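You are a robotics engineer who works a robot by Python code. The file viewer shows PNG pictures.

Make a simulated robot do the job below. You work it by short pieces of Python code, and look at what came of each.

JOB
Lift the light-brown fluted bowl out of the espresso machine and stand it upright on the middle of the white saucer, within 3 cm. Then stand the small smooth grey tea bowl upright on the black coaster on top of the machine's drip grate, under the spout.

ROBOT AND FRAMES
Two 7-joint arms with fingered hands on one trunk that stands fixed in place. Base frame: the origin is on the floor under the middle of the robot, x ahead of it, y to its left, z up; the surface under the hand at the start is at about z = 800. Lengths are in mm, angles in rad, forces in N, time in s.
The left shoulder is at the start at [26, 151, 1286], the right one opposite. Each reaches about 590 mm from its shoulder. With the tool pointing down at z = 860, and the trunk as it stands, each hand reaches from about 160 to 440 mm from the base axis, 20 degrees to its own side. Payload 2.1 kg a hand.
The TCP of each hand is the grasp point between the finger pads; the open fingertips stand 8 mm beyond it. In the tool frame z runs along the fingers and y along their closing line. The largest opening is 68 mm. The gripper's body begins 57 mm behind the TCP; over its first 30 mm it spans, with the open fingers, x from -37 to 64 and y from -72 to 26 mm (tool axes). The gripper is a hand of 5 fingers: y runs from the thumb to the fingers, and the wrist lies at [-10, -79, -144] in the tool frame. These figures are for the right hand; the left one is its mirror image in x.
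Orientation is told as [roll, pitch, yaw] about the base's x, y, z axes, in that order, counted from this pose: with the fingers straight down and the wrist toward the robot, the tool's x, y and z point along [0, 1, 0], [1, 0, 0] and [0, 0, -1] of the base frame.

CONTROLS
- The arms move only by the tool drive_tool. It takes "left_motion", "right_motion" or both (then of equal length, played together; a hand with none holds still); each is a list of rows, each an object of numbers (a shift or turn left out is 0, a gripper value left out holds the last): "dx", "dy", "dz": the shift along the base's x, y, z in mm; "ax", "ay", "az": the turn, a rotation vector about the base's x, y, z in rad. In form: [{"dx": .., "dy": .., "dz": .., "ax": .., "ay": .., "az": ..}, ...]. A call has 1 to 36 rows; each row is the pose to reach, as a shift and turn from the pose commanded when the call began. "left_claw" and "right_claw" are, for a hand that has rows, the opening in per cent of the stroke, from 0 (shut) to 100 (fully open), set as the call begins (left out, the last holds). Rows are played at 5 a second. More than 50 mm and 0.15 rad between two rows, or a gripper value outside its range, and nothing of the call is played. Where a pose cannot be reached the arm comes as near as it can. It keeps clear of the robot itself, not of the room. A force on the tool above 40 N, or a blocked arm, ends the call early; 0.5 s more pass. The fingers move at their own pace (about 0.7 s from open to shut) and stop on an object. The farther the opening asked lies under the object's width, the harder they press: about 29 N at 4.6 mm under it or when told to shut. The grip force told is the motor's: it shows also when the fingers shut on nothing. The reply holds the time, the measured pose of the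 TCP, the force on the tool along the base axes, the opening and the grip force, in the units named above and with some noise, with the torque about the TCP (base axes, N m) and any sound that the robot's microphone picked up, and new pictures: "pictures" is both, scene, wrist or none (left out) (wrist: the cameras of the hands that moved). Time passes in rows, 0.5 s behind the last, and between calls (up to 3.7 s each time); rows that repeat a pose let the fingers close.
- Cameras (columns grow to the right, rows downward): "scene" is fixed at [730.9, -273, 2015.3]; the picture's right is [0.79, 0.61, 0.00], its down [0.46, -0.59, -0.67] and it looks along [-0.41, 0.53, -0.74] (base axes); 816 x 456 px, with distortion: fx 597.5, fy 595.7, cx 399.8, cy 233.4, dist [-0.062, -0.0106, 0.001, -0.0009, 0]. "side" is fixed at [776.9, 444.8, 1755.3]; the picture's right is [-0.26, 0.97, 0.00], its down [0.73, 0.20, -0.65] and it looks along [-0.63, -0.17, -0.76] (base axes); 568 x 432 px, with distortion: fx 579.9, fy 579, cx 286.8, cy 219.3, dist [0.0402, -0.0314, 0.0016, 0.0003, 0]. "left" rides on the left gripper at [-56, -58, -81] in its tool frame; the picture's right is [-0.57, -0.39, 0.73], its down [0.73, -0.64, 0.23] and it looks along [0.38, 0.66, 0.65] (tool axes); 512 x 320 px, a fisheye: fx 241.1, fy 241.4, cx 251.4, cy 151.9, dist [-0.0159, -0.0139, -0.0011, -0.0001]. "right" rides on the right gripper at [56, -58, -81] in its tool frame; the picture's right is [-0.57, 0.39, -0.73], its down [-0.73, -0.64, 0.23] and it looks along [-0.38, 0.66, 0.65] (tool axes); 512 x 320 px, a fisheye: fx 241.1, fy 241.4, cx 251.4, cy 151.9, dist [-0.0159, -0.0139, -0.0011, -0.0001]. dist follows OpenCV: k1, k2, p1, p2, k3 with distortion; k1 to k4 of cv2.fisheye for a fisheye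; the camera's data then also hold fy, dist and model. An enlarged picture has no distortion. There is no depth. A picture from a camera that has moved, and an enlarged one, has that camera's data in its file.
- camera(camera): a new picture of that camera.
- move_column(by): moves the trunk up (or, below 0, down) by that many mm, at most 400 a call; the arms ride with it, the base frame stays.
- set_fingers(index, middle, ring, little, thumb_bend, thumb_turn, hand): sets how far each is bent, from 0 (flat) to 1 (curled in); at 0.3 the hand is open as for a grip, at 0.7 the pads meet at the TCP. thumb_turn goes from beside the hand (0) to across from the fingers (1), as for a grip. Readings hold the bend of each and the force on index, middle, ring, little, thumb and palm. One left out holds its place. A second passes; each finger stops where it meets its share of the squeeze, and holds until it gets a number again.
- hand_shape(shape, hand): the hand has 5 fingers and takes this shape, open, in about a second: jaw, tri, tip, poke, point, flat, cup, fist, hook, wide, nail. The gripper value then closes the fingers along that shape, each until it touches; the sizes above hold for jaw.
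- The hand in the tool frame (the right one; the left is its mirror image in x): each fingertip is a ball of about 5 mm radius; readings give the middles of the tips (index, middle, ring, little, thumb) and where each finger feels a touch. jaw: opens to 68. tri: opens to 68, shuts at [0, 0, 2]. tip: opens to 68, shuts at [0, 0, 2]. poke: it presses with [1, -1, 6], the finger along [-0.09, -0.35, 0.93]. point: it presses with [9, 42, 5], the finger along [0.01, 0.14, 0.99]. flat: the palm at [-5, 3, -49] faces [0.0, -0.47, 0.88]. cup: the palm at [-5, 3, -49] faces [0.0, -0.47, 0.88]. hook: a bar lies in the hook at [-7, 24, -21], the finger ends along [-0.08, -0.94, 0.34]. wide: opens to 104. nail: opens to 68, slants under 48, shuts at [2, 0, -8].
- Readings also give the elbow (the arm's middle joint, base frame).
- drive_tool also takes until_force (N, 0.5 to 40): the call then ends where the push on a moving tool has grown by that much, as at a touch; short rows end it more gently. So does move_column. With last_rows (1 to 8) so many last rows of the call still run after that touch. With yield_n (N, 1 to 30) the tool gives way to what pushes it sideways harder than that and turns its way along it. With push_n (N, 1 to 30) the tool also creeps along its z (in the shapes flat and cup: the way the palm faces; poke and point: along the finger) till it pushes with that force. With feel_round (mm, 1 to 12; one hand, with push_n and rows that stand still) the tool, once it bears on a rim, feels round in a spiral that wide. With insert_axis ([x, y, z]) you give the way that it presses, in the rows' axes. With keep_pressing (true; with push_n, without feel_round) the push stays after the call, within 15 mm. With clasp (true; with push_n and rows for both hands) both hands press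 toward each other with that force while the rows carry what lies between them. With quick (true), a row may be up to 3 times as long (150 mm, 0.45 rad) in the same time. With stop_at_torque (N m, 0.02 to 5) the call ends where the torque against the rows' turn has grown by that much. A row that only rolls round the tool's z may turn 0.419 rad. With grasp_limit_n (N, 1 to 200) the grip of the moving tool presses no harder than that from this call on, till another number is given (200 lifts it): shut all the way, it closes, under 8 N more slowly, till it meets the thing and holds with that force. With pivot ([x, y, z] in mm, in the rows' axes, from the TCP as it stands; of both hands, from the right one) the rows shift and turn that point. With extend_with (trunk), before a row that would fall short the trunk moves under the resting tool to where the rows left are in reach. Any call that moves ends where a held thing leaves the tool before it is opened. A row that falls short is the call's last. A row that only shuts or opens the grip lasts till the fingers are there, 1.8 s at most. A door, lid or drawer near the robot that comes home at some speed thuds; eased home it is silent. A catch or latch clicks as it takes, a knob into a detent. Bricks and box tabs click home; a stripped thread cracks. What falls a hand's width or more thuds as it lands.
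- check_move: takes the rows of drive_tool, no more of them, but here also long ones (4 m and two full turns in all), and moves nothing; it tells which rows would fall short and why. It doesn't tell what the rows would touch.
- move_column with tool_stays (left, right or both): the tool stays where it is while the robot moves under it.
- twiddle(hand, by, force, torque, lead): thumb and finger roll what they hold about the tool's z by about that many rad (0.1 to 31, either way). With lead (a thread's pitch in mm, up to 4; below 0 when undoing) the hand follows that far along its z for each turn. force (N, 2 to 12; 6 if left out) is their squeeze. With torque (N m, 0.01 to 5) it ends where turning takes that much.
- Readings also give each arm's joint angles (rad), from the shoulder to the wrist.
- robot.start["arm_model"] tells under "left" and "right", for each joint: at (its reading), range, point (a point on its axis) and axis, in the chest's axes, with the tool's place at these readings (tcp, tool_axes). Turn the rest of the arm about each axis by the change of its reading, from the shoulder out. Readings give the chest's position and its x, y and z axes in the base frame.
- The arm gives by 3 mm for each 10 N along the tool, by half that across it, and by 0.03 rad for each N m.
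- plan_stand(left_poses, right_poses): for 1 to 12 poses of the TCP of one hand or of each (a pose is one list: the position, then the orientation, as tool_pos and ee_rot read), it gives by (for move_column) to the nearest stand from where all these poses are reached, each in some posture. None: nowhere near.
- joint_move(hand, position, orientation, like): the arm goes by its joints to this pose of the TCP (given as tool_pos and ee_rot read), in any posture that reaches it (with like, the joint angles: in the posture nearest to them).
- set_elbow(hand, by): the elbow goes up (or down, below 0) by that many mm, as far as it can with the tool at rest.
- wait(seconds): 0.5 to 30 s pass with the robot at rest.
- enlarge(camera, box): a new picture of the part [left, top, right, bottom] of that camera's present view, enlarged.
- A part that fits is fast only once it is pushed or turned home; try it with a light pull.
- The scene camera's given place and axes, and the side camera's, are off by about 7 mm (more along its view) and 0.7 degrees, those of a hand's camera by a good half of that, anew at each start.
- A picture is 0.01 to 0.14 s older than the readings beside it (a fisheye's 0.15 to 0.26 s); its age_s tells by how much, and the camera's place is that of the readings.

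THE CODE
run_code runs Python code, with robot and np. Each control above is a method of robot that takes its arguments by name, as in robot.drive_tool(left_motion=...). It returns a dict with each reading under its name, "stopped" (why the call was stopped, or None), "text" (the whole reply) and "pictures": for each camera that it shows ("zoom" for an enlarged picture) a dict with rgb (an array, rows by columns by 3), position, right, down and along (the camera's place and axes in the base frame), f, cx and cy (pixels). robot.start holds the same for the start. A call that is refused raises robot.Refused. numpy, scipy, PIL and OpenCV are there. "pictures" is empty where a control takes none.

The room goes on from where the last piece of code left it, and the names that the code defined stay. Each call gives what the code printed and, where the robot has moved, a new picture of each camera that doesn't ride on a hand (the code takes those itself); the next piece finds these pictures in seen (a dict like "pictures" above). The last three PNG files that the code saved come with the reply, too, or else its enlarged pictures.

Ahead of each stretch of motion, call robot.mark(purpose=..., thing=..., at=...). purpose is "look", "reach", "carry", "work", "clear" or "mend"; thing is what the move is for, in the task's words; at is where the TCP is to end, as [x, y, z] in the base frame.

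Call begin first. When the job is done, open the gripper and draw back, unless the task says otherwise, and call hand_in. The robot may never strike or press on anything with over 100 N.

Request:
begin()

```text
The code runs in /workdir/runs/start0.
t: 0.0
left_tool_pos: [273.3, 313.2, 1270.5]
left_ee_rot: [0.001, 0.001, 0.001]
left_wrist_force: [0.5, 0.4, 0.4]
left_ft_torque: [0.0, 0.02, -0.01]
left_opening: 67.9
left_gripper_force: 0.0
left_shape: jaw
left_bend: [0.3, 0.3, 0.3, 0.3, 0.3, 0.97]
left_finger forces: [0.0, 0.1, 0.0, 0.1, 0.0, 0.0]
left_fingertips: [[-4.6, 37.8, 2.0], [7.8, 39.6, 2.9], [17.6, 39.2, 0.0], [27.8, 36.6, -12.0], [-0.3, -39.6, 0.8]]
left_joint angles: [0.098, 1.464, 0.661, 2.005, 1.524, -1.682, 0.37]
left_elbow: [46.8, 370.2, 1281.1]
right_tool_pos: [296.1, 55.4, 1273.8]
right_ee_rot: [-0.002, 0.001, 0.002]
right_wrist_force: [-0.5, -0.3, 0.3]
right_ft_torque: [0.02, 0.01, 0.0]
right_opening: 67.9
right_gripper_force: 0.0
right_shape: jaw
right_bend: [0.3, 0.3, 0.3, 0.3, 0.3, 0.97]
right_finger forces: [0.1, 0.0, 0.0, 0.0, 0.1, 0.0]
right_fingertips: [[4.0, 38.3, 1.8], [-7.0, 39.6, 2.5], [-18.5, 39.5, 0.1], [-28.4, 36.5, -11.6], [-0.2, -39.7, 0.5]]
right_joint angles: [2.227, 0.155, -1.581, 1.808, -1.59, 1.562, -1.489]
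right_elbow: [205.8, -161.8, 1412.8]
trunk travel left (down, up): [-525.0, 379.0]
chest position: [10.0, 2.7, 1285.9]
chest axes: [[0.9996, -0.0001, -0.03], [0.0, 1.0, -0.0022], [0.03, 0.0022, 0.9995]]
at 0 s; pictures: scene, side
```

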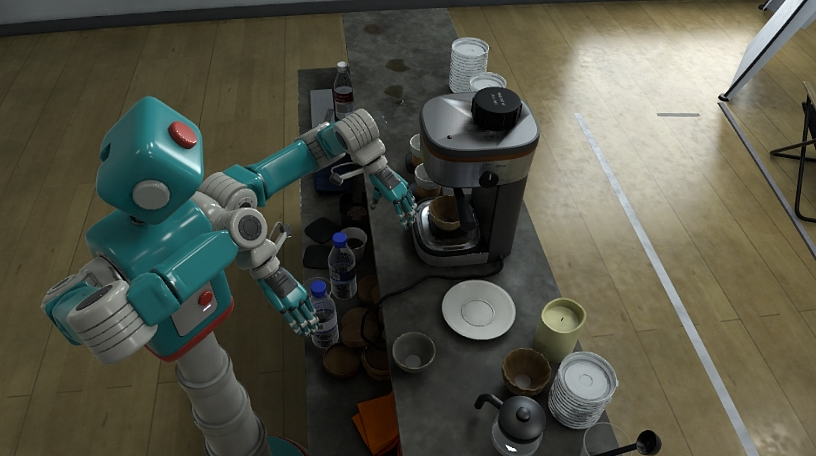

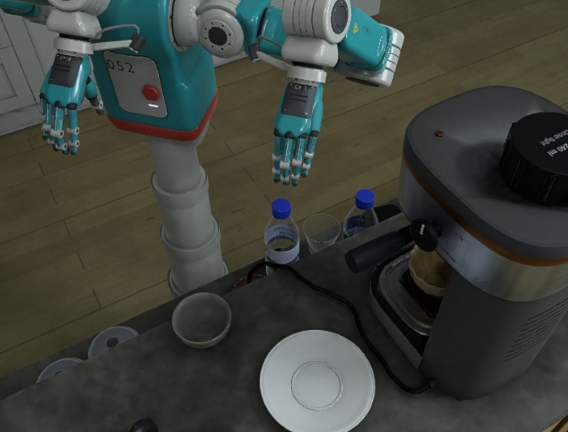

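```python
import numpy as np, cv2, json
from PIL import Image
print(robot.start.keys())
for k,v in robot.start['pictures'].items():
    print(k,{a:b for a,b in v.items() if a!='rgb'})
print(json.dumps(robot.start['arm_model'],default=lambda o: np.array(o).tolist()))
z1=robot.enlarge(camera='scene',box=[390,150,540,290])
z2=robot.enlarge(camera='scene',box=[380,270,560,400])
z3=robot.enlarge(camera='side',box=[330,190,490,350])
for i,z in enumerate([z1,z2,z3]):
    p=z['pictures']['zoom']; print({a:b for a,b in p.items() if a!='rgb'},p['rgb'].shape)
    Image.fromarray(p['rgb']).save(f'z{i}.png')
```

```text
dict_keys(['stopped', 'text', 't', 'left_tool_pos', 'left_ee_rot', 'left_wrist_force', 'left_ft_torque', 'left_opening', 'left_gripper_force', 'left_shape', 'left_bend', 'left_finger forces', 'left_fingertips', 'left_joint angles', 'left_elbow', 'right_tool_pos', 'right_ee_rot', 'right_wrist_force', 'right_ft_torque', 'right_opening', 'right_gripper_force', 'right_shape', 'right_bend', 'right_finger forces', 'right_fingertips', 'right_joint angles', 'right_elbow', 'trunk travel left (down, up)', 'chest position', 'chest axes', 'pictures', 'arm_model'])
scene {'position': array([ 730.9, -273. , 2015.3]), 'right': array([0.7909, 0.612 , 0.    ]), 'down': array([ 0.4556, -0.5888, -0.6677]), 'along': array([-0.4086,  0.528 , -0.7445]), 'f': 597.5, 'cx': 399.8, 'cy': 233.4, 'fy': 595.7, 'dist': array([-0.062 , -0.0106,  0.001 , -0.0009,  0.    ]), 'model': 'radial', 'age_s': 0.034}
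right {'position': array([ 236.7,  111.4, 1354.9]), 'right': array([ 0.387 , -0.565 ,  0.7287]), 'down': array([-0.6402, -0.7334, -0.2286]), 'along': array([ 0.6636, -0.3781, -0.6456]), 'f': 241.1, 'cx': 251.4, 'cy': 151.9, 'fy': 241.4, 'dist': array([-0.0159, -0.0139, -0.0011, -0.0001]), 'model': 'fisheye', 'age_s': 0.173}
left {'position': array([ 215.7,  258. , 1349.8]), 'right': array([-0.3851, -0.5667, -0.7284]), 'down': array([-0.6408,  0.7322, -0.2309]), 'along': array([ 0.6642,  0.3778, -0.6451]), 'f': 241.1, 'cx': 251.4, 'cy': 151.9, 'fy': 241.4, 'dist': array([-0.0159, -0.0139, -0.0011, -0.0001]), 'model': 'fisheye', 'age_s': 0.237}
side {'position': array([ 776.9,  444.8, 1755.3]), 'right': array([-0.2599,  0.9656,  0.    ]), 'down': array([ 0.7321,  0.197 , -0.6521]), 'along': array([-0.6297, -0.1695, -0.7581]), 'f': 579.9, 'cx': 286.8, 'cy': 219.3, 'fy': 579.0, 'dist': array([ 0.0402, -0.0314,  0.0016,  0.0003,  0.    ]), 'model': 'radial', 'age_s': 0.026}
{"left": {"at": [0.09844, 1.46468, 0.66218, 2.00556, 1.52297, -1.68215, 0.36966], "range": [[-1.15192, 2.96706], [-0.40143, 2.56563], [-2.56563, 2.56563], [0.03491, 2.51327], [-2.86234, 2.86234], [-2.00713, 2.00713], [-3.00197, 3.00197]], "point": [[16.1, 88.9, 0.4], [16.1, 148.0, 0.5], [16.8, 213.2, -6.3], [36.7, 366.9, -4.6], [86.7, 367.1, 43.5], [175.9, 317.6, 135.0], [210.5, 317.8, 92.2]], "axis": [[0.0001, -1.0, -0.0022], [0.9949, -0.0002, 0.1012], [-0.0107, -0.9946, 0.1032], [0.6911, -0.0819, -0.7181], [-0.651, 0.3612, -0.6676], [-0.2808, -0.9317, -0.2304], [-0.6285, -0.0029, 0.7778]], "slides": [false, false, false, false, false, false, false], "tcp": [260.0, 308.2, -6.1], "tool_axes": [[-0.0002, 1.0, 0.0036], [0.9994, 0.0001, 0.0339], [0.0339, 0.0036, -0.9994]]}, "right": {"at": [2.22739, 0.15586,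 -1.5804, 1.80764, -1.59069, 1.56277, -1.48877], "range": [[-1.15192, 2.96706], [-0.40143, 2.56563], [-2.56563, 2.56563], [0.03491, 2.51327], [-2.86234, 2.86234], [-2.00713, 2.00713], [-3.00197, 3.00197]], "point": [[16.1, -94.5, 0.0], [16.1, -153.7, -0.2], [67.3, -163.9, 39.5], [189.9, -162.8, 134.3], [206.1, -96.5, 146.2], [198.1, 40.2, 138.7], [232.6, 40.3, 95.8]], "axis": [[0.0001, -1.0, -0.0022], [0.6129, 0.0018, -0.7902], [0.7806, -0.1565, 0.6051], [-0.6117, 0.0078, 0.7911], [-0.0583, 0.9968, -0.0549], [-0.7767, -0.0798, -0.6248], [0.6267, 0.0018, -0.7792]], "slides": [false, false, false, false, false, false, false], "tcp": [281.8, 50.4, -2.6], "tool_axes": [[0.0005, 1.0, 0.0027], [0.9995, -0.0006, 0.0316], [0.0316, 0.0027, -0.9995]]}}
{'position': array([ 730.9, -273. , 2015.3]), 'right': array([0.7909, 0.612 , 0.    ]), 'down': array([ 0.4556, -0.5888, -0.6677]), 'along': array([-0.4086,  0.528 , -0.7445]), 'f': 1915.9, 'cx': 197.5, 'cy': 269.7, 'age_s': 0.034} (453, 816, 3)
{'position': array([ 730.9, -273. , 2015.3]), 'right': array([0.7909, 0.612 , 0.    ]), 'down': array([ 0.4556, -0.5888, -0.6677]), 'along': array([-0.4086,  0.528 , -0.7445]), 'f': 2050.4, 'cx': 164.2, 'cy': -126.2, 'age_s': 0.034} (453, 816, 3)
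{'position': array([ 776.9,  444.8, 1755.3]), 'right': array([-0.2599,  0.9656,  0.    ]), 'down': array([ 0.7321,  0.197 , -0.6521]), 'along': array([-0.6297, -0.1695, -0.7581]), 'f': 1574.2, 'cx': -49.1, 'cy': 79.7, 'age_s': 0.026} (434, 568, 3)
at 0 s; pictures: z0.png, z1.png, z2.png
```

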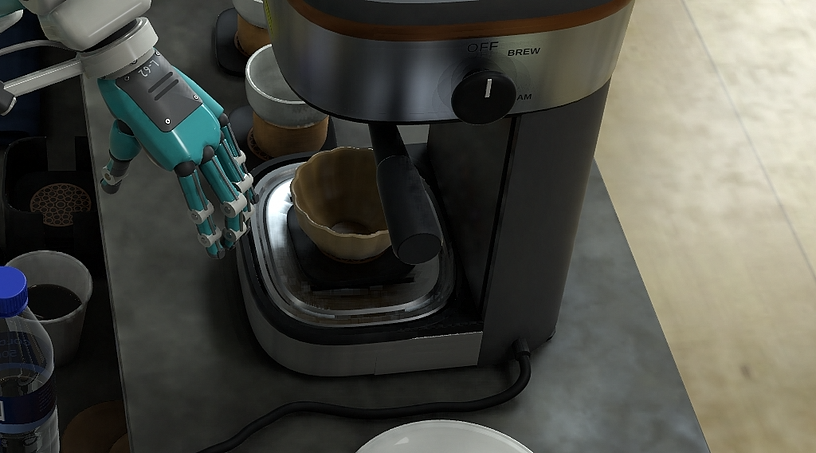

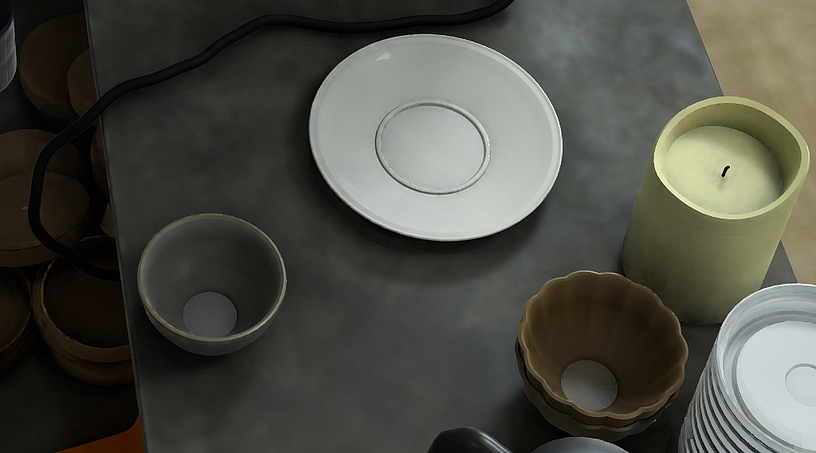

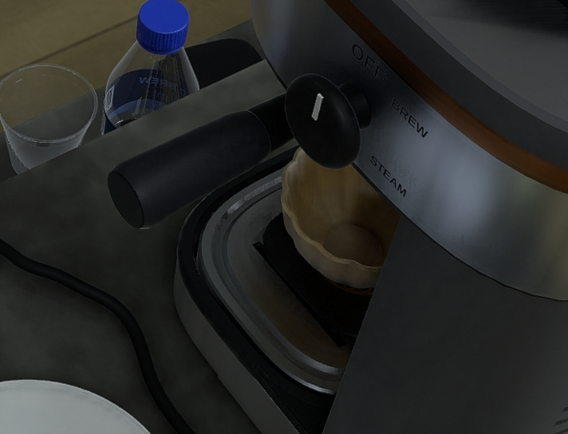

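```python
for c in ['left','right']:
    r=robot.camera(camera=c)
    p=r['pictures'][c]
    Image.fromarray(p['rgb']).resize((1280,800),Image.LANCZOS).save(f'{c}.png')
```

```text
at 0 s; pictures: left.png, right.png
```

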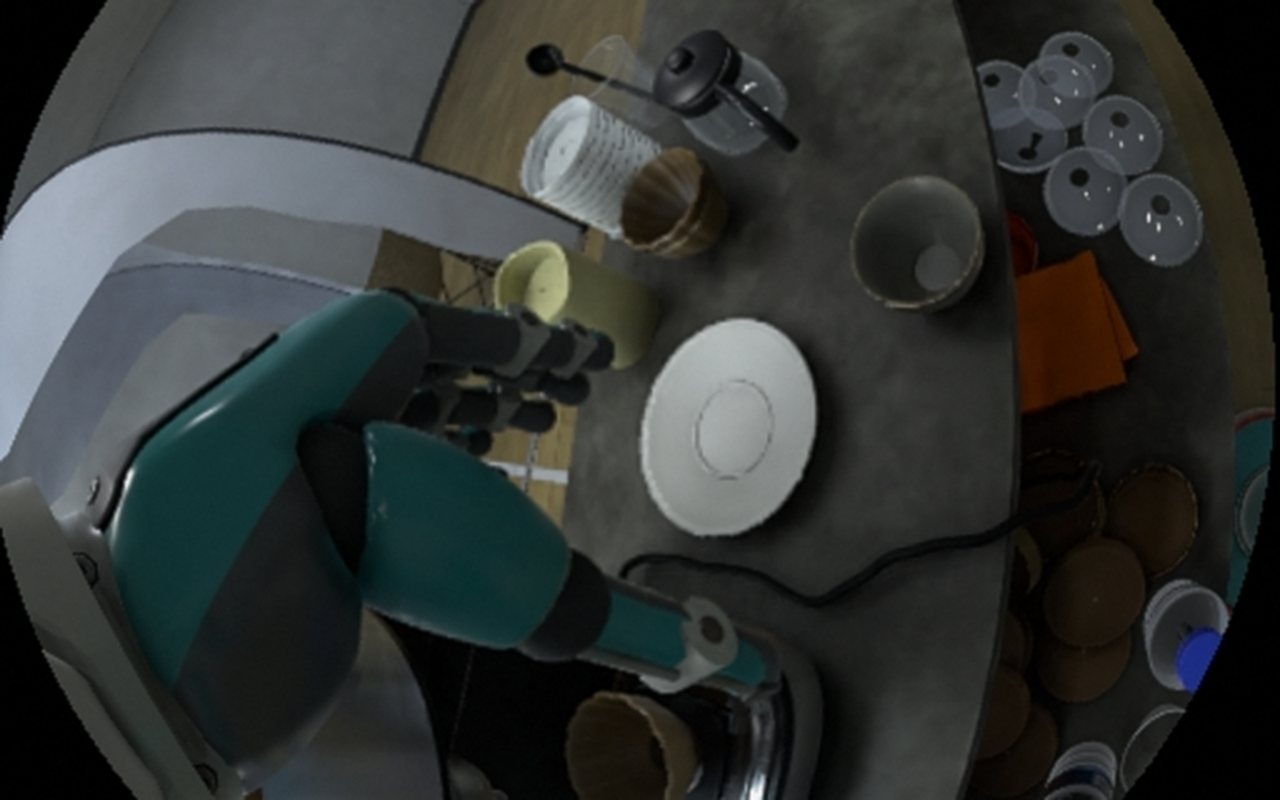

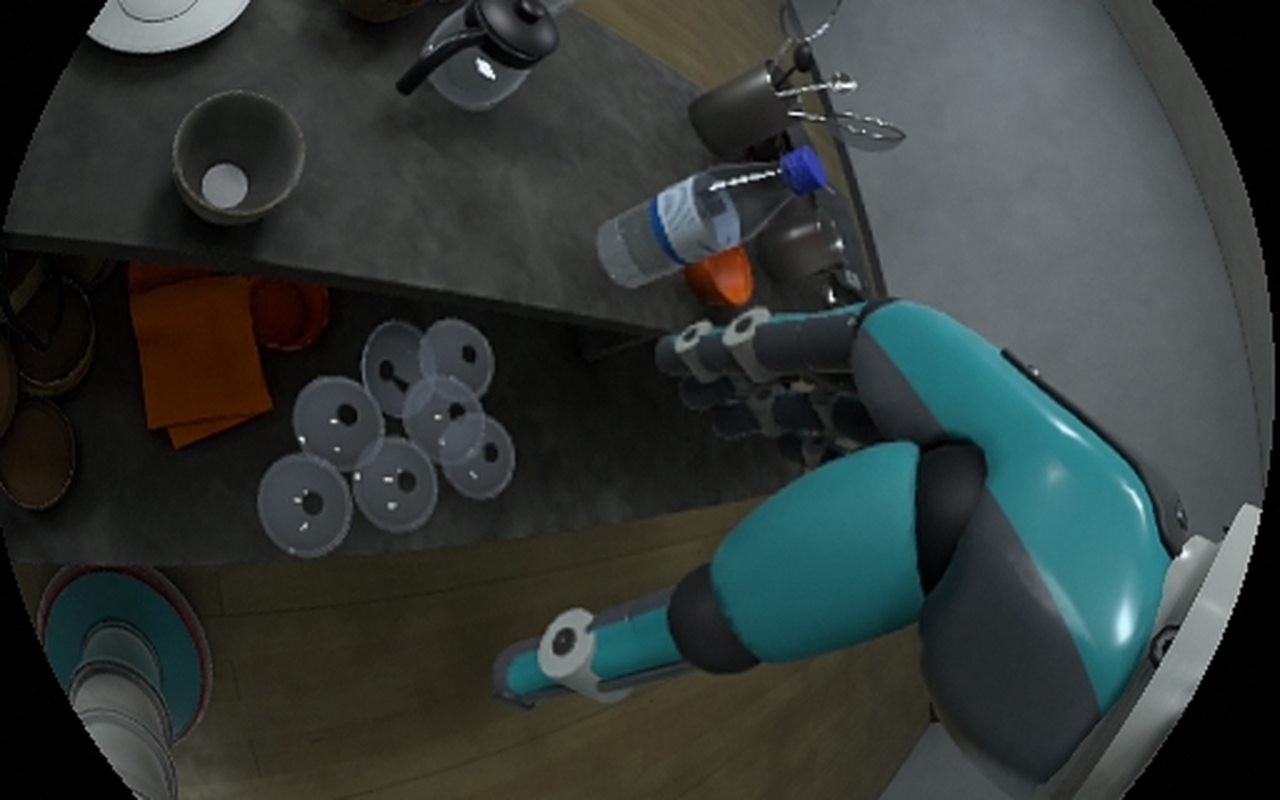

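```python
def ray(p,u,v):
    model=p.get('model')
    fx=p['f']; fy=p.get('fy',fx)
    if model=='fisheye':
        K=np.array([[fx,0,p['cx']],[0,fy,p['cy']],[0,0,1.]])
        xd=(u-p['cx'])/fx; yd=(v-p['cy'])/fy
        td=np.hypot(xd,yd); th=td
        k=p['dist']
        for _ in range(30):
            th=td/(1+k[0]*th**2+k[1]*th**4+k[2]*th**6+k[3]*th**8)
        d=np.array([np.sin(th)*xd/td,np.sin(th)*yd/td,np.cos(th)])
    elif model=='radial':
        K=np.array([[fx,0,p['cx']],[0,fy,p['cy']],[0,0,1.]])
        x,y=cv2.undistortPoints(np.array([[[u,v]]],float),K,np.array(p['dist']))[0,0]
        d=np.array([x,y,1.])
    else:
        d=np.array([(u-p['cx'])/fx,(v-p['cy'])/fy,1.])
    R=np.array([p['right'],p['down'],p['along']]).T
    d=R@d
    return np.array(p['position'],float),d/np.linalg.norm(d)
def proj(p,X):
    X=np.atleast_2d(np.array(X,float))
    R=np.array([p['right'],p['down'],p['along']])
    c=(X-p['position'])@R.T
    fx=p['f']; fy=p.get('fy',fx); model=p.get('model')
    if model=='fisheye':
        r=np.hypot(c[:,0],c[:,1]); th=np.arctan2(r,c[:,2]); k=p['dist']
        td=th*(1+k[0]*th**2+k[1]*th**4+k[2]*th**6+k[3]*th**8)
        x=td*c[:,0]/r; y=td*c[:,1]/r
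    elif model=='radial':
        x=c[:,0]/c[:,2]; y=c[:,1]/c[:,2]; k1,k2,p1,p2,k3=p['dist']; r2=x*x+y*y
        f=1+k1*r2+k2*r2**2+k3*r2**3
        x,y=x*f+2*p1*x*y+p2*(r2+2*x*x), y*f+p1*(r2+2*y*y)+2*p2*x*y
    else:
        x=c[:,0]/c[:,2]; y=c[:,1]/c[:,2]
    return np.stack([fx*x+p['cx'],fy*y+p['cy']],1)
def tri(*obs):
    A=np.zeros((3,3)); b=np.zeros(3); rs=[]
    for p,u,v in obs:
        o,d=ray(p,u,v); M=np.eye(3)-np.outer(d,d); A+=M; b+=M@o; rs.append((o,M))
    X=np.linalg.solve(A,b)
    return X.round(1),[round(float(np.linalg.norm(M@(X-o))),1) for o,M in rs]
def onz(p,u,v,z):
    o,d=ray(p,u,v); return (o+d*(z-o[2])/d[2]).round(1)
S=robot.start['pictures']
Z={}
def zoom(name,cam,box,save=True,gain=1.0):
    p=robot.enlarge(camera=cam,box=box)['pictures']['zoom']; Z[name]=p
    im=p['rgb']
    if gain!=1: im=(255*(im/255.)**(1/gain)).astype(np.uint8)
    if save: Image.fromarray(im).save(name+'.png')
    print(name,im.shape,p['f'])
    return p
zoom('sc_m','scene',[395,175,525,255],gain=1.6)
zoom('sd_m','side',[335,205,455,325],gain=1.8)
zoom('l_m','left',[150,220,350,320],gain=1.8)
```

```text
sc_m (453, 816, 3) 3356.5
sd_m (434, 568, 3) 2097.1
l_m (512, 512, 3) 462.1
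at 0 s; pictures: sc_m.png, sd_m.png, l_m.png
```

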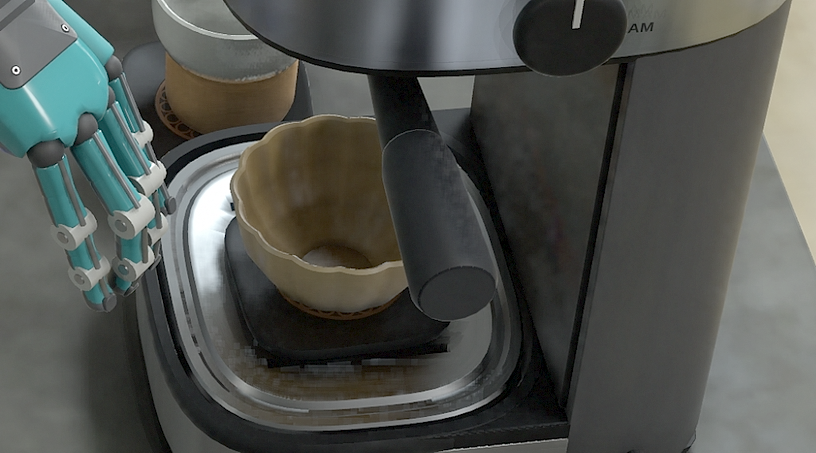

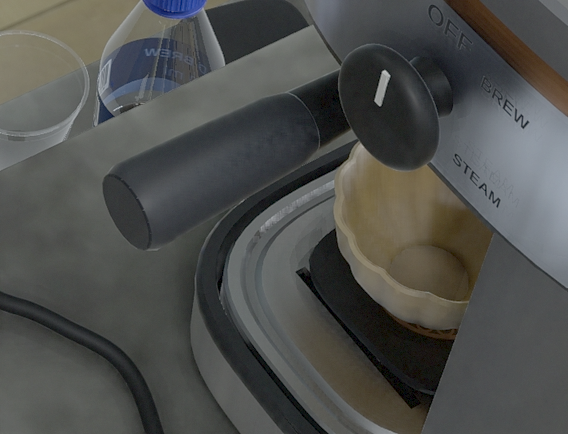

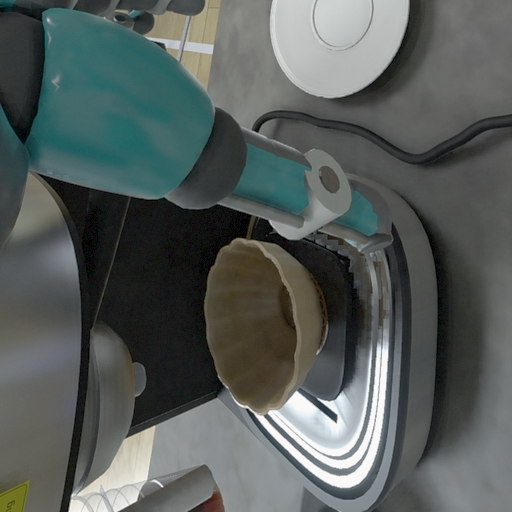

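```python
zoom('sc_s','scene',[380,270,530,380],gain=1.3)
zoom('sd_s','side',[160,280,390,432],gain=1.5)
zoom('l_s','left',[240,50,410,220],gain=1.5)
```

```text
sc_s (453, 816, 3) 2431.7
sd_s (434, 568, 3) 1435.2
l_s (512, 512, 3) 564.2
at 0 s; pictures: sc_s.png, sd_s.png, l_s.png
```

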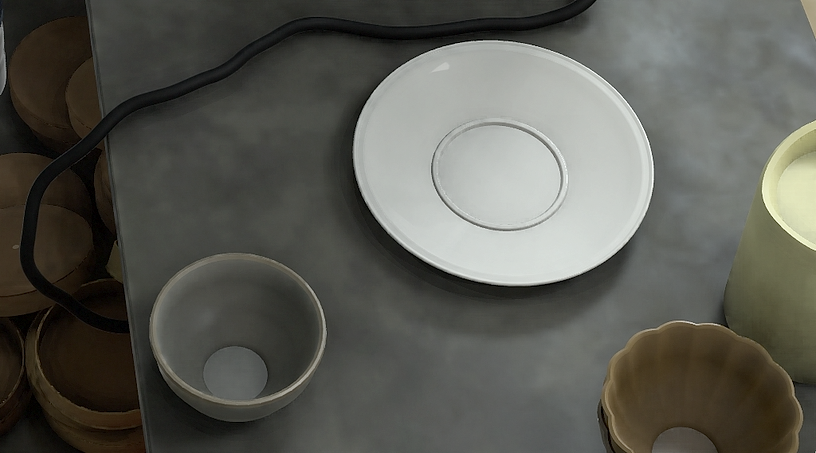

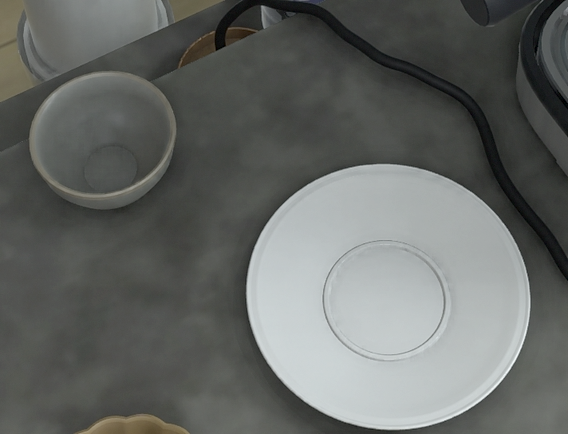

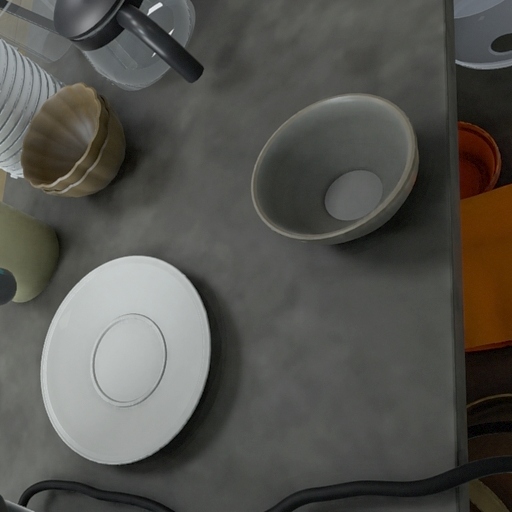

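```python
zoom('r_s','right',[40,10,160,110],gain=1.5)
print('saucer ring',tri((Z['sc_s'],500,174),(Z['sd_s'],386,300),(Z['l_s'],129,360)))
print('saucer ring 2',tri((Z['sc_s'],500,174),(Z['sd_s'],386,300)))
print('grey floor',tri((Z['sc_s'],235,373),(Z['sd_s'],110,168),(Z['l_s'],354,195)))
print('grey rim',tri((Z['sc_s'],238,328),(Z['sd_s'],102,134),(Z['l_s'],335,167)))
print('handle end',tri((Z['sc_m'],456,293),(Z['sd_m'],126,211)))
print('fluted floor',tri((Z['sc_m'],336,270),(Z['sd_m'],428,275)))
```

```text
r_s (512, 512, 3) 414.5
saucer ring (array([ 436.5,  388.8, 1009. ]), [18.9, 5.9, 14.9])
saucer ring 2 (array([421.7, 390.9, 973.8]), [3.8, 3.8])
grey floor (array([ 399.7,  214.3, 1006. ]), [14.8, 6.1, 13.4])
grey rim (array([ 399.1,  213.7, 1044.6]), [12.9, 5.7, 11.2])
handle end (array([ 363. ,  409.8, 1189.9]), [6.8, 6.8])
fluted floor (array([ 243.6,  527.2, 1026.3]), [9.3, 9.3])
at 0 s; pictures: r_s.png
```

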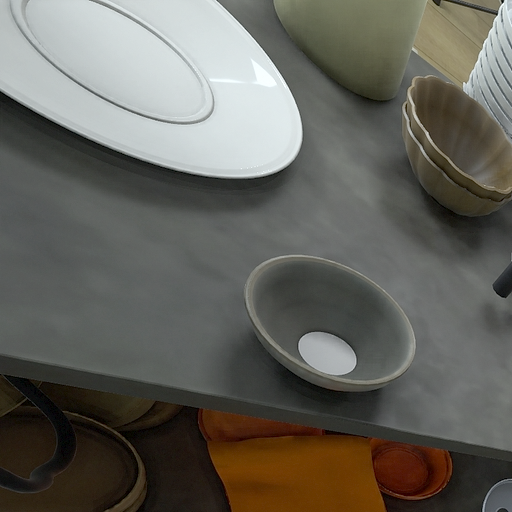

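```python
from scipy.spatial.transform import Rotation as Rot
R0=np.array([[0,1,0],[1,0,0],[0,0,-1.]]).T
def toolR(rot): return Rot.from_euler('xyz',rot).as_matrix()@R0
def tips(r,h):
    return np.array(r[h+'_tool_pos'])+np.array(r[h+'_fingertips'])@toolR(r[h+'_ee_rot']).T
def overlay(p,pts,name,scale=1,gain=1.4,lines=None):
    im=(255*(p['rgb']/255.)**(1/gain)).astype(np.uint8)
    im=cv2.resize(im,None,fx=scale,fy=scale,interpolation=cv2.INTER_CUBIC)
    if pts is not None and len(pts):
        for u,v in proj(p,pts):
            cv2.circle(im,(int(round((u+.5)*scale-.5)),int(round((v+.5)*scale-.5))),2,(255,0,0),-1)
    if lines:
        for L in lines:
            q=((proj(p,L)+.5)*scale-.5).round().astype(np.int32)
            cv2.polylines(im,[q],False,(0,255,0),1,cv2.LINE_AA)
    Image.fromarray(im).save(name)
st=robot.start
TL=tips(st,'left');TR=tips(st,'right')
print(TL,TR)
zoom('sc_hl','scene',[350,165,450,235],save=False)
zoom('sc_hr','scene',[255,280,355,350],save=False)
zoom('sd_hl','side',[245,120,340,195],save=False)
zoom('sd_hr','side',[25,85,120,160],save=False)
overlay(Z['sc_hl'],TL,'a.png');overlay(Z['sc_hr'],TR,'b.png')
overlay(Z['sd_hl'],TL,'c1.png');overlay(Z['sd_hr'],TR,'c2.png')
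Image.fromarray(np.hstack([np.array(Image.open('c1.png')),np.array(Image.open('c2.png'))])).save('c.png')
Image.open('a.png').save('a.png');Image.open('b.png').save('b.png');Image.open('c.png').save('c.png')
```

```text
[[ 311.1025556   308.63980257 1268.45760201]
 [ 312.88926531  321.04248928 1267.5682029 ]
 [ 312.48237841  330.83918239 1270.47839999]
 [ 309.8842032   341.02458421 1282.49118799]
 [ 233.6995385   312.86119953 1269.73930079]] [[ 334.39010348   59.4729803  1271.95370452]
 [ 335.71142497   48.47422295 1271.27440624]
 [ 335.63683855   36.97887378 1273.69750021]
 [ 332.66831895   27.09633677 1285.42027094]
 [ 256.40000165   55.1195999  1273.34010124]]
sc_hl (453, 816, 3) 3848.5
sc_hr (453, 816, 3) 3824.8
sd_hl (434, 568, 3) 3353.2
sd_hr (434, 568, 3) 3360.4
at 0 s; pictures: a.png, b.png, c.png
```

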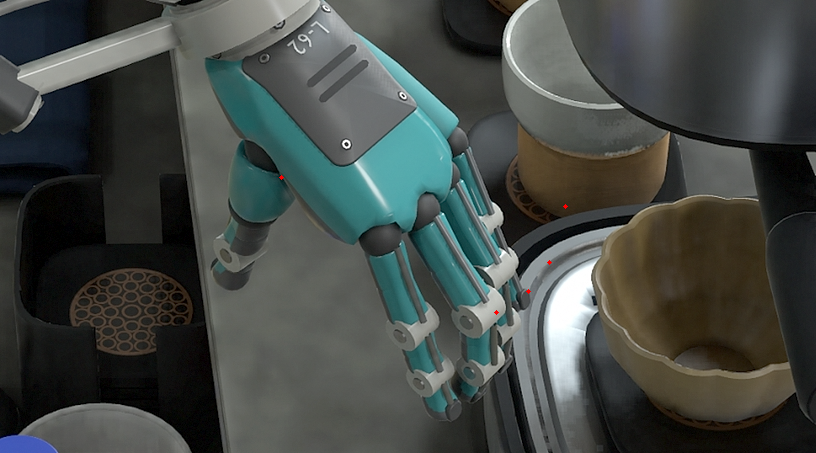

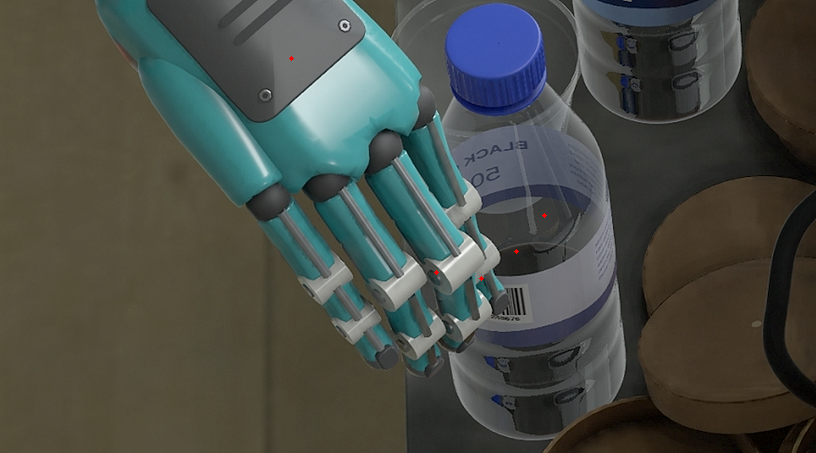

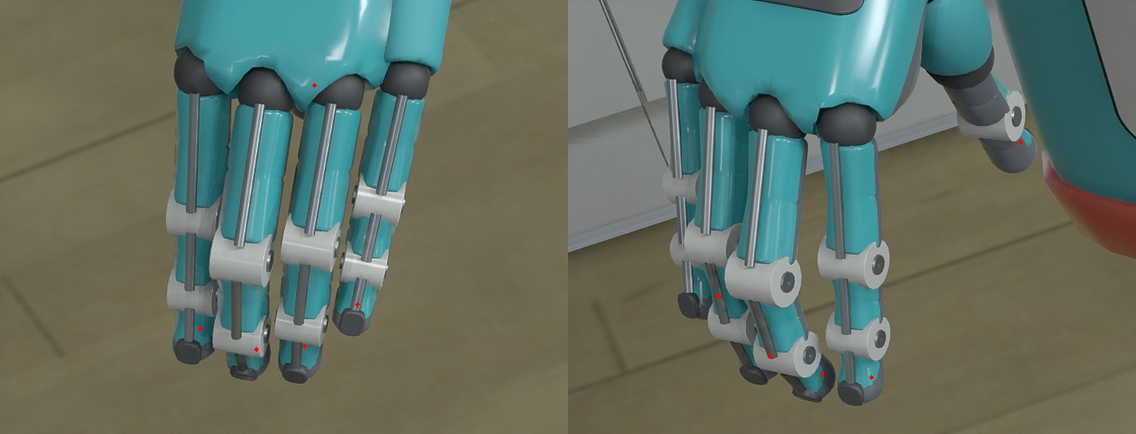

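```python
zoom('l_f','left',[170,100,340,300],save=False)
zoom('r_f','right',[180,100,350,300],save=False)
overlay(Z['l_f'],TL,'a.png',2);overlay(Z['r_f'],TR,'b.png',2)
for n,T in [('sc_hl',TL),('sc_hr',TR),('sd_hl',TL),('sd_hr',TR),('l_f',TL),('r_f',TR)]:
    print(n,proj(Z[n],T).round(0).tolist())
```

```text
l_f (512, 512, 3) 518.1
r_f (512, 512, 3) 510.0
sc_hl [[496.0, 312.0], [528.0, 291.0], [549.0, 262.0], [565.0, 206.0], [281.0, 177.0]]
sc_hr [[544.0, 215.0], [516.0, 251.0], [481.0, 278.0], [436.0, 272.0], [291.0, 58.0]]
sd_hl [[200.0, 328.0], [256.0, 349.0], [304.0, 346.0], [357.0, 304.0], [314.0, 85.0]]
sd_hr [[303.0, 377.0], [254.0, 374.0], [202.0, 356.0], [150.0, 296.0], [452.0, 142.0]]
l_f [[221.0, 99.0], [197.0, 129.0], [170.0, 154.0], [116.0, 179.0], [370.0, 408.0]]
r_f [[241.0, 98.0], [262.0, 125.0], [290.0, 153.0], [340.0, 178.0], [99.0, 396.0]]
at 0 s; pictures: a.png, b.png
```

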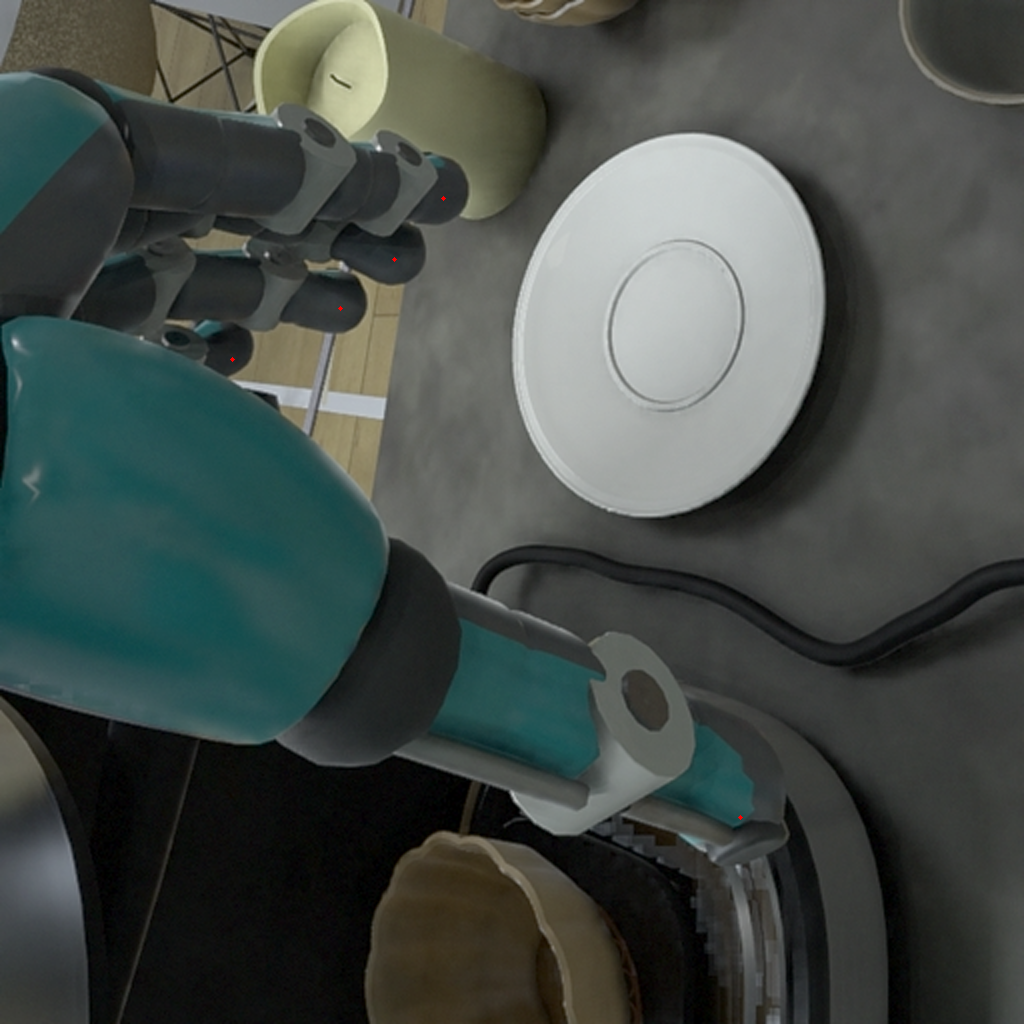

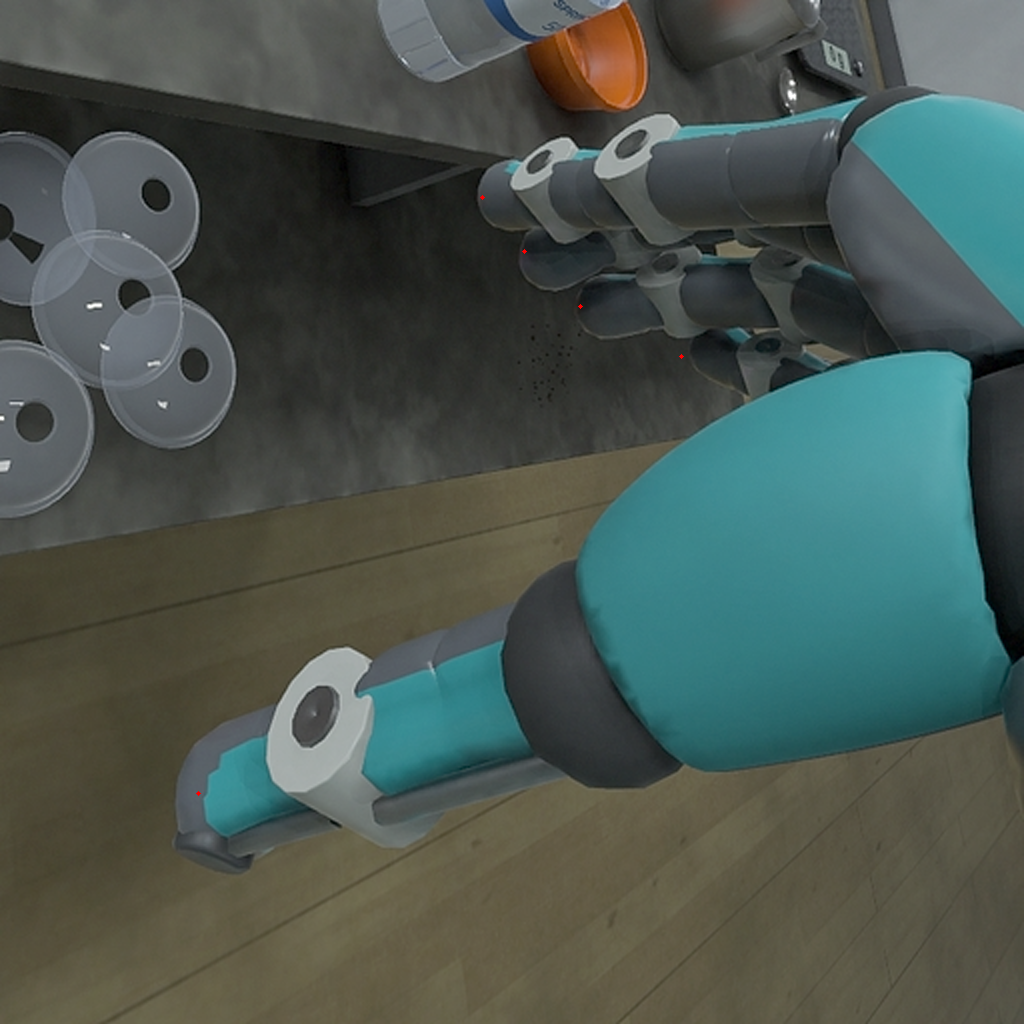

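```python
zoom('sc_g','scene',[385,322,445,380],gain=1.5)
zoom('sd_g','side',[160,280,245,355],gain=1.6,save=False)
zoom('l_g','left',[335,62,400,130],gain=1.6,save=False)
zoom('r_g','right',[62,28,130,96],gain=1.6,save=False)
def g(im,gain=1.6): return (255*(im/255.)**(1/gain)).astype(np.uint8)
Image.fromarray(g(Z['sd_g']['rgb'])).save('a.png')
Image.fromarray(np.hstack([g(Z['l_g']['rgb']),g(Z['r_g']['rgb'])])).save('b.png')
```

```text
sc_g (453, 816, 3) 4610.2
sd_g (434, 568, 3) 3364.0
l_g (512, 512, 3) 1276.0
r_g (512, 512, 3) 796.5
at 0 s; pictures: sc_g.png, a.png, b.png
```

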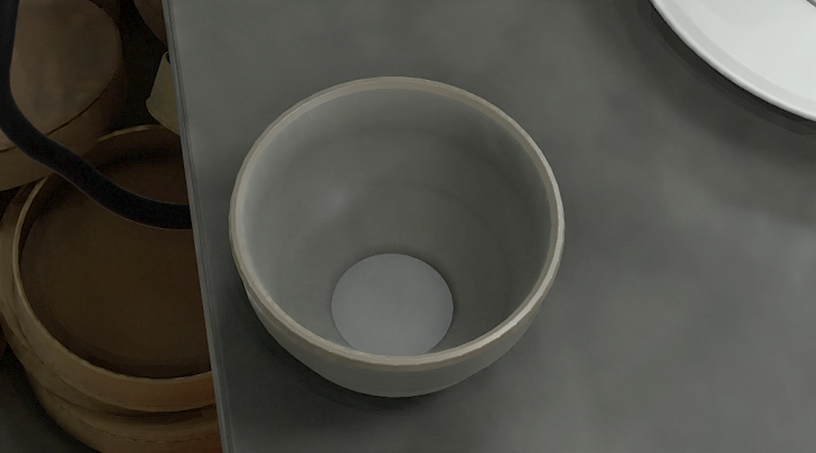

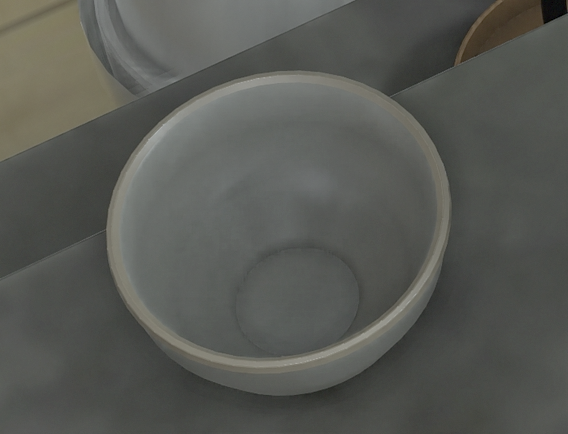

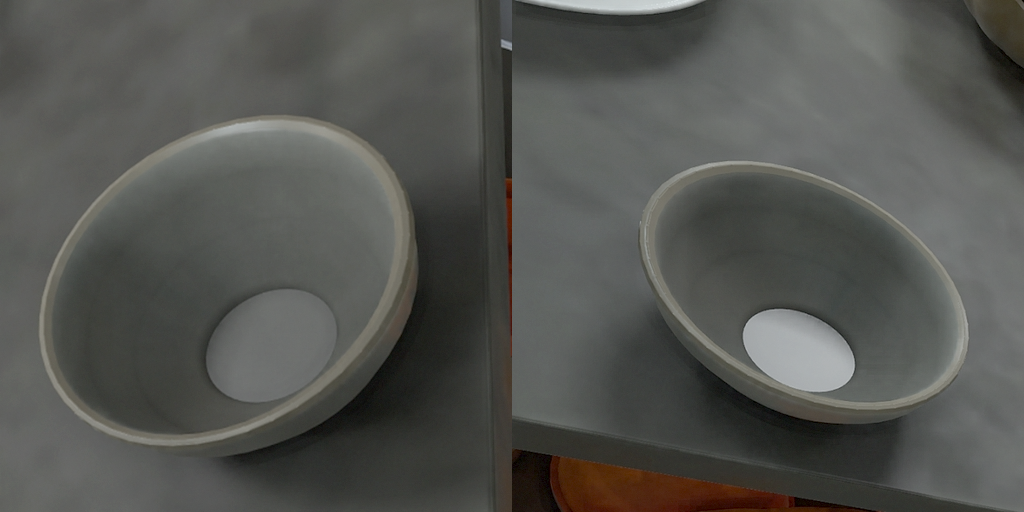

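```python
from scipy.optimize import least_squares
def contour(name,seed,thr,n=30):
    im=cv2.cvtColor(Z[name]['rgb'],cv2.COLOR_RGB2GRAY)
    m=(cv2.GaussianBlur(im,(3,3),0)>thr).astype(np.uint8)
    cs,_=cv2.findContours(m,cv2.RETR_EXTERNAL,cv2.CHAIN_APPROX_NONE)
    c=[c for c in cs if cv2.pointPolygonTest(c,seed,False)>0][0][:,0]
    H,W=im.shape
    c=c[(c[:,0]>2)&(c[:,1]>2)&(c[:,0]<W-3)&(c[:,1]<H-3)]
    return c[::max(1,len(c)//n)].astype(float)
sau={}
for n,seed in [('sc_s',(400,150)),('sd_s',(300,250)),('l_s',(130,290)),('r_s',(250,130))]:
    im=cv2.cvtColor(Z[n]['rgb'],cv2.COLOR_RGB2GRAY); t=im[seed[1],seed[0]]*0.68
    sau[n]=contour(n,seed,t,16); print(n,t,sau[n].tolist())
camof=lambda n:{'sc':'scene','sd':'side','l':'left','r':'right'}[n.split('_')[0]]
CAMS=['scene','side','left','right']
def corr(p,c):
    # c: 3 shift, 3 rotvec in the camera's own axes
    q=dict(p); R=np.array([p['right'],p['down'],p['along']]).T
    q['position']=np.array(p['position'])+R@c[:3]
    R2=R@Rot.from_rotvec(c[3:]).as_matrix()
    q['right'],q['down'],q['along']=R2.T
    return q
tipobs=[('sc_hl',TL[0],441,401),('sc_hl',TL[3],517,293),('sc_hl',TL[4],232,272),
('sc_hr',TR[0],492,298),('sc_hr',TR[1],457,335),('sc_hr',TR[2],424,358),('sc_hr',TR[3],380,352),
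('sd_hl',TL[0],194,343),('sd_hl',TL[1],248,360),('sd_hl',TL[2],300,362),('sd_hl',TL[3],353,316),
('sd_hr',TR[0],295,382),('sd_hr',TR[1],246,380),('sd_hr',TR[2],190,365),('sd_hr',TR[3],127,300),('sd_hr',TR[4],444,152),
('l_f',TL[0],218.5,94),('l_f',TL[1],196.5,127),('l_f',TL[2],167.5,150.5),('l_f',TL[3],112,174),('l_f',TL[4],367,395),
('r_f',TR[0],255.5,98),('r_f',TR[1],277.5,128.5),('r_f',TR[2],306,152.5),('r_f',TR[3],360,178.5),('r_f',TR[4],114,389)]
circ={'grim':({'sc_g':[(236,225),(250,165),(300,107),(390,81),(470,98),(535,155),(558,225),(540,290),(480,343),(400,361),(330,347),(265,296)],
'sd_g':[(114,240),(135,165),(200,102),(290,77),(370,95),(425,145),(444,210),(425,280),(370,335),(270,364),(190,350),(135,302)],
'l_g':[(47,325),(70,245),(140,168),(270,122),(350,143),(402,215),(395,290),(345,370),(270,418),(170,440),(100,422),(60,380)],
'r_g':[(134,235),(155,190),(230,165),(320,187),(400,240),(450,325),(432,380),(365,406),(280,393),(200,348),(150,290)]},[400,213,1045,40]),
'gfloor':({'sc_g':[(332,304),(392,253),(454,304),(350,268),(435,268),(347,340),(440,340)],'sd_g':[(235,305),(298,247),(359,298),(255,262),(343,262)],
'l_g':[(206,362),(287,289),(338,330),(250,402),(235,310),(325,303)],'r_g':[(231,335),(268,308),(343,365),(305,392),(315,322)]},[400,213,1006,15]),
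'saucer':(sau,[436,388,1020,75])}
pts={'handle':([('sc_m',456,293),('sd_m',126,211)],[363,410,1190])}
def circ_res(p,uv,c):
    out=[]
    for u,v in uv:
        o,d=ray(p,u,v); X=o+d*(c[2]-o[2])/d[2]
        out.append(np.hypot(X[0]-c[0],X[1]-c[1])-c[3])
    return np.array(out)
def pt_res(p,u,v,X):
    o,d=ray(p,u,v); w=X-o; e=w-d*(w@d); return np.array([e@p['right'],e@p['down']])
def solve():
    cn=list(circ); pn=list(pts)
    x0=np.concatenate([np.zeros(24)]+[circ[k][1] for k in cn]+[pts[k][1] for k in pn]).astype(float)
    def f(x,verbose=False):
        C={c:x[6*i:6*i+6] for i,c in enumerate(CAMS)}
        P={n:corr(Z[n],C[camof(n)]) for n in Z}
        r=[]
        for c in CAMS:
            s=1 if c in('scene','side') else 0.55
            r+=list(C[c][:3]/(np.array([5,5,9])*s))+list(C[c][3:]/(0.010*s))
        for n,X,u,v in tipobs:
            e=pt_res(P[n],u,v,X); r+=list(e/1.2)
            if verbose: print(n,e.round(1))
        i=24
        for k in cn:
            for n,uv in circ[k][0].items():
                e=circ_res(P[n],uv,x[i:i+4]); r+=list(e/1.0)
                if verbose: print(k,n,e.std().round(2),e.mean().round(2))
            if verbose: print(k,x[i:i+4].round(1))
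            i+=4
        for k in pn:
            for n,u,v in pts[k][0]:
                e=pt_res(P[n],u,v,x[i:i+3]); r+=list(e/1.0)
                if verbose: print(k,n,e.round(1))
            if verbose: print(k,x[i:i+3].round(1))
            i+=3
        return np.array(r)
    s=least_squares(f,x0,x_scale=np.concatenate([np.tile([1,1,1,.002,.002,.002],4),np.ones(len(x0)-24)]),loss='soft_l1')
    f(s.x,True)
    return {c:s.x[6*i:6*i+6] for i,c in enumerate(CAMS)}
CC=solve()
for c in CAMS: print(c,CC[c].round(4))
```

```text
sc_s 112.88000000000001 [[471.0, 41.0], [423.0, 54.0], [376.0, 89.0], [355.0, 137.0], [359.0, 185.0], [390.0, 233.0], [437.0, 266.0], [485.0, 281.0], [533.0, 284.0], [581.0, 272.0], [628.0, 239.0], [652.0, 191.0], [649.0, 143.0], [621.0, 95.0], [573.0, 59.0], [525.0, 44.0], [477.0, 41.0]]
sd_s 115.60000000000001 [[378.0, 164.0], [330.0, 174.0], [282.0, 205.0], [253.0, 253.0], [247.0, 301.0], [261.0, 349.0], [298.0, 395.0], [346.0, 421.0], [394.0, 429.0], [442.0, 421.0], [490.0, 392.0], [522.0, 344.0], [529.0, 296.0], [517.0, 248.0], [481.0, 201.0], [433.0, 173.0], [385.0, 164.0]]
l_s 118.32000000000001 [[128.0, 256.0], [95.0, 269.0], [65.0, 298.0], [48.0, 331.0], [41.0, 364.0], [43.0, 397.0], [56.0, 430.0], [86.0, 456.0], [119.0, 462.0], [152.0, 449.0], [183.0, 421.0], [201.0, 388.0], [208.0, 355.0], [206.0, 322.0], [193.0, 289.0], [164.0, 262.0], [131.0, 256.0]]
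r_s 144.84 [[3.0, 89.0], [73.0, 128.0], [143.0, 157.0], [213.0, 174.0], [283.0, 166.0], [293.0, 98.0], [243.0, 28.0], [151.0, 29.0], [135.0, 22.0], [26.0, 25.0], [41.0, 50.0], [111.0, 99.0], [181.0, 121.0], [198.0, 123.0], [128.0, 112.0], [58.0, 71.0], [7.0, 5.0]]
sc_hl [1.  0.2]
sc_hl [-0.8  1.1]
sc_hl [ 0.2 -1.9]
sc_hr [-1.1  0. ]
sc_hr [ 0.4 -0.2]
sc_hr [-0.2  0.7]
sc_hr [-0.4  0.5]
sd_hl [ 0.5 -0.6]
sd_hl [1.1 0.2]
sd_hl [ 0.3 -0.7]
sd_hl [0.4 0.1]
sd_hr [-1.1  0.5]
sd_hr [-1.1  0.4]
sd_hr [-0.4 -0.4]
sd_hr [1.4 0.6]
sd_hr [-0.2 -1. ]
l_f [0.4 0.5]
l_f [-0.2 -0.1]
l_f [ 0.5 -0. ]
l_f [1.  0.2]
l_f [-0.8  0.2]
r_f [ 0.2 -0.2]
r_f [-0.1 -1.1]
r_f [-0.4  0. ]
r_f [-1.1 -0.2]
r_f [1.2 1.1]
grim sc_g 0.27 -0.06
grim sd_g 0.3 0.02
grim l_g 0.38 0.02
grim r_g 0.24 0.06
grim [ 400.1  223.9 1065.4   38.7]
gfloor sc_g 0.2 -0.1
gfloor sd_g 0.28 0.19
gfloor l_g 0.32 -0.17
gfloor r_g 0.34 0.15
gfloor [ 400.2  223.7 1026.2   15. ]
saucer sc_s 0.43 0.39
saucer sd_s 0.26 0.42
saucer l_s 0.42 -0.19
saucer r_s 19.82 -20.69
saucer [ 437.2  394.5 1044.    73.3]
handle sc_m [0.  0.1]
handle sd_m [ 0.  -0.1]
handle [ 378.9  412.7 1228.5]
scene [ 0.2584  0.8226 -4.1939  0.0238  0.0131 -0.0097]
side [ 4.5439e+00 -2.2289e+00  8.7310e+00  1.1000e-03 -5.8000e-03 -2.1000e-03]
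left [ 7.8370e-01  1.7644e+00 -2.2451e+00  7.4000e-03 -2.1000e-03 -5.3000e-03]
right [-4.1586e+00  2.9200e-01  8.0920e-01  2.0000e-04  1.0000e-04 -4.2000e-03]
at 0 s; pictures: none, as the robot has not moved
```

```python
sau['r_s']=sau['r_s'][:7]
zoom('l_m2','left',[205,255,310,320],gain=2.0,save=False)
zoom('l_m3','left',[130,240,260,320],gain=2.2,save=False)
zoom('sc_m2','scene',[420,185,480,245],gain=1.9)
Image.fromarray(cv2.resize(g(Z['l_m2']['rgb'],2.0),None,fx=2,fy=2,interpolation=cv2.INTER_CUBIC)).save('a.png')
Image.fromarray(cv2.resize(g(Z['l_m3']['rgb'],2.2),None,fx=2,fy=2,interpolation=cv2.INTER_CUBIC)).save('b.png')
```

```text
l_m2 (512, 512, 3) 940.1
l_m3 (512, 512, 3) 683.7
sc_m2 (453, 816, 3) 4489.9
at 0 s; pictures: sc_m2.png, a.png, b.png
```

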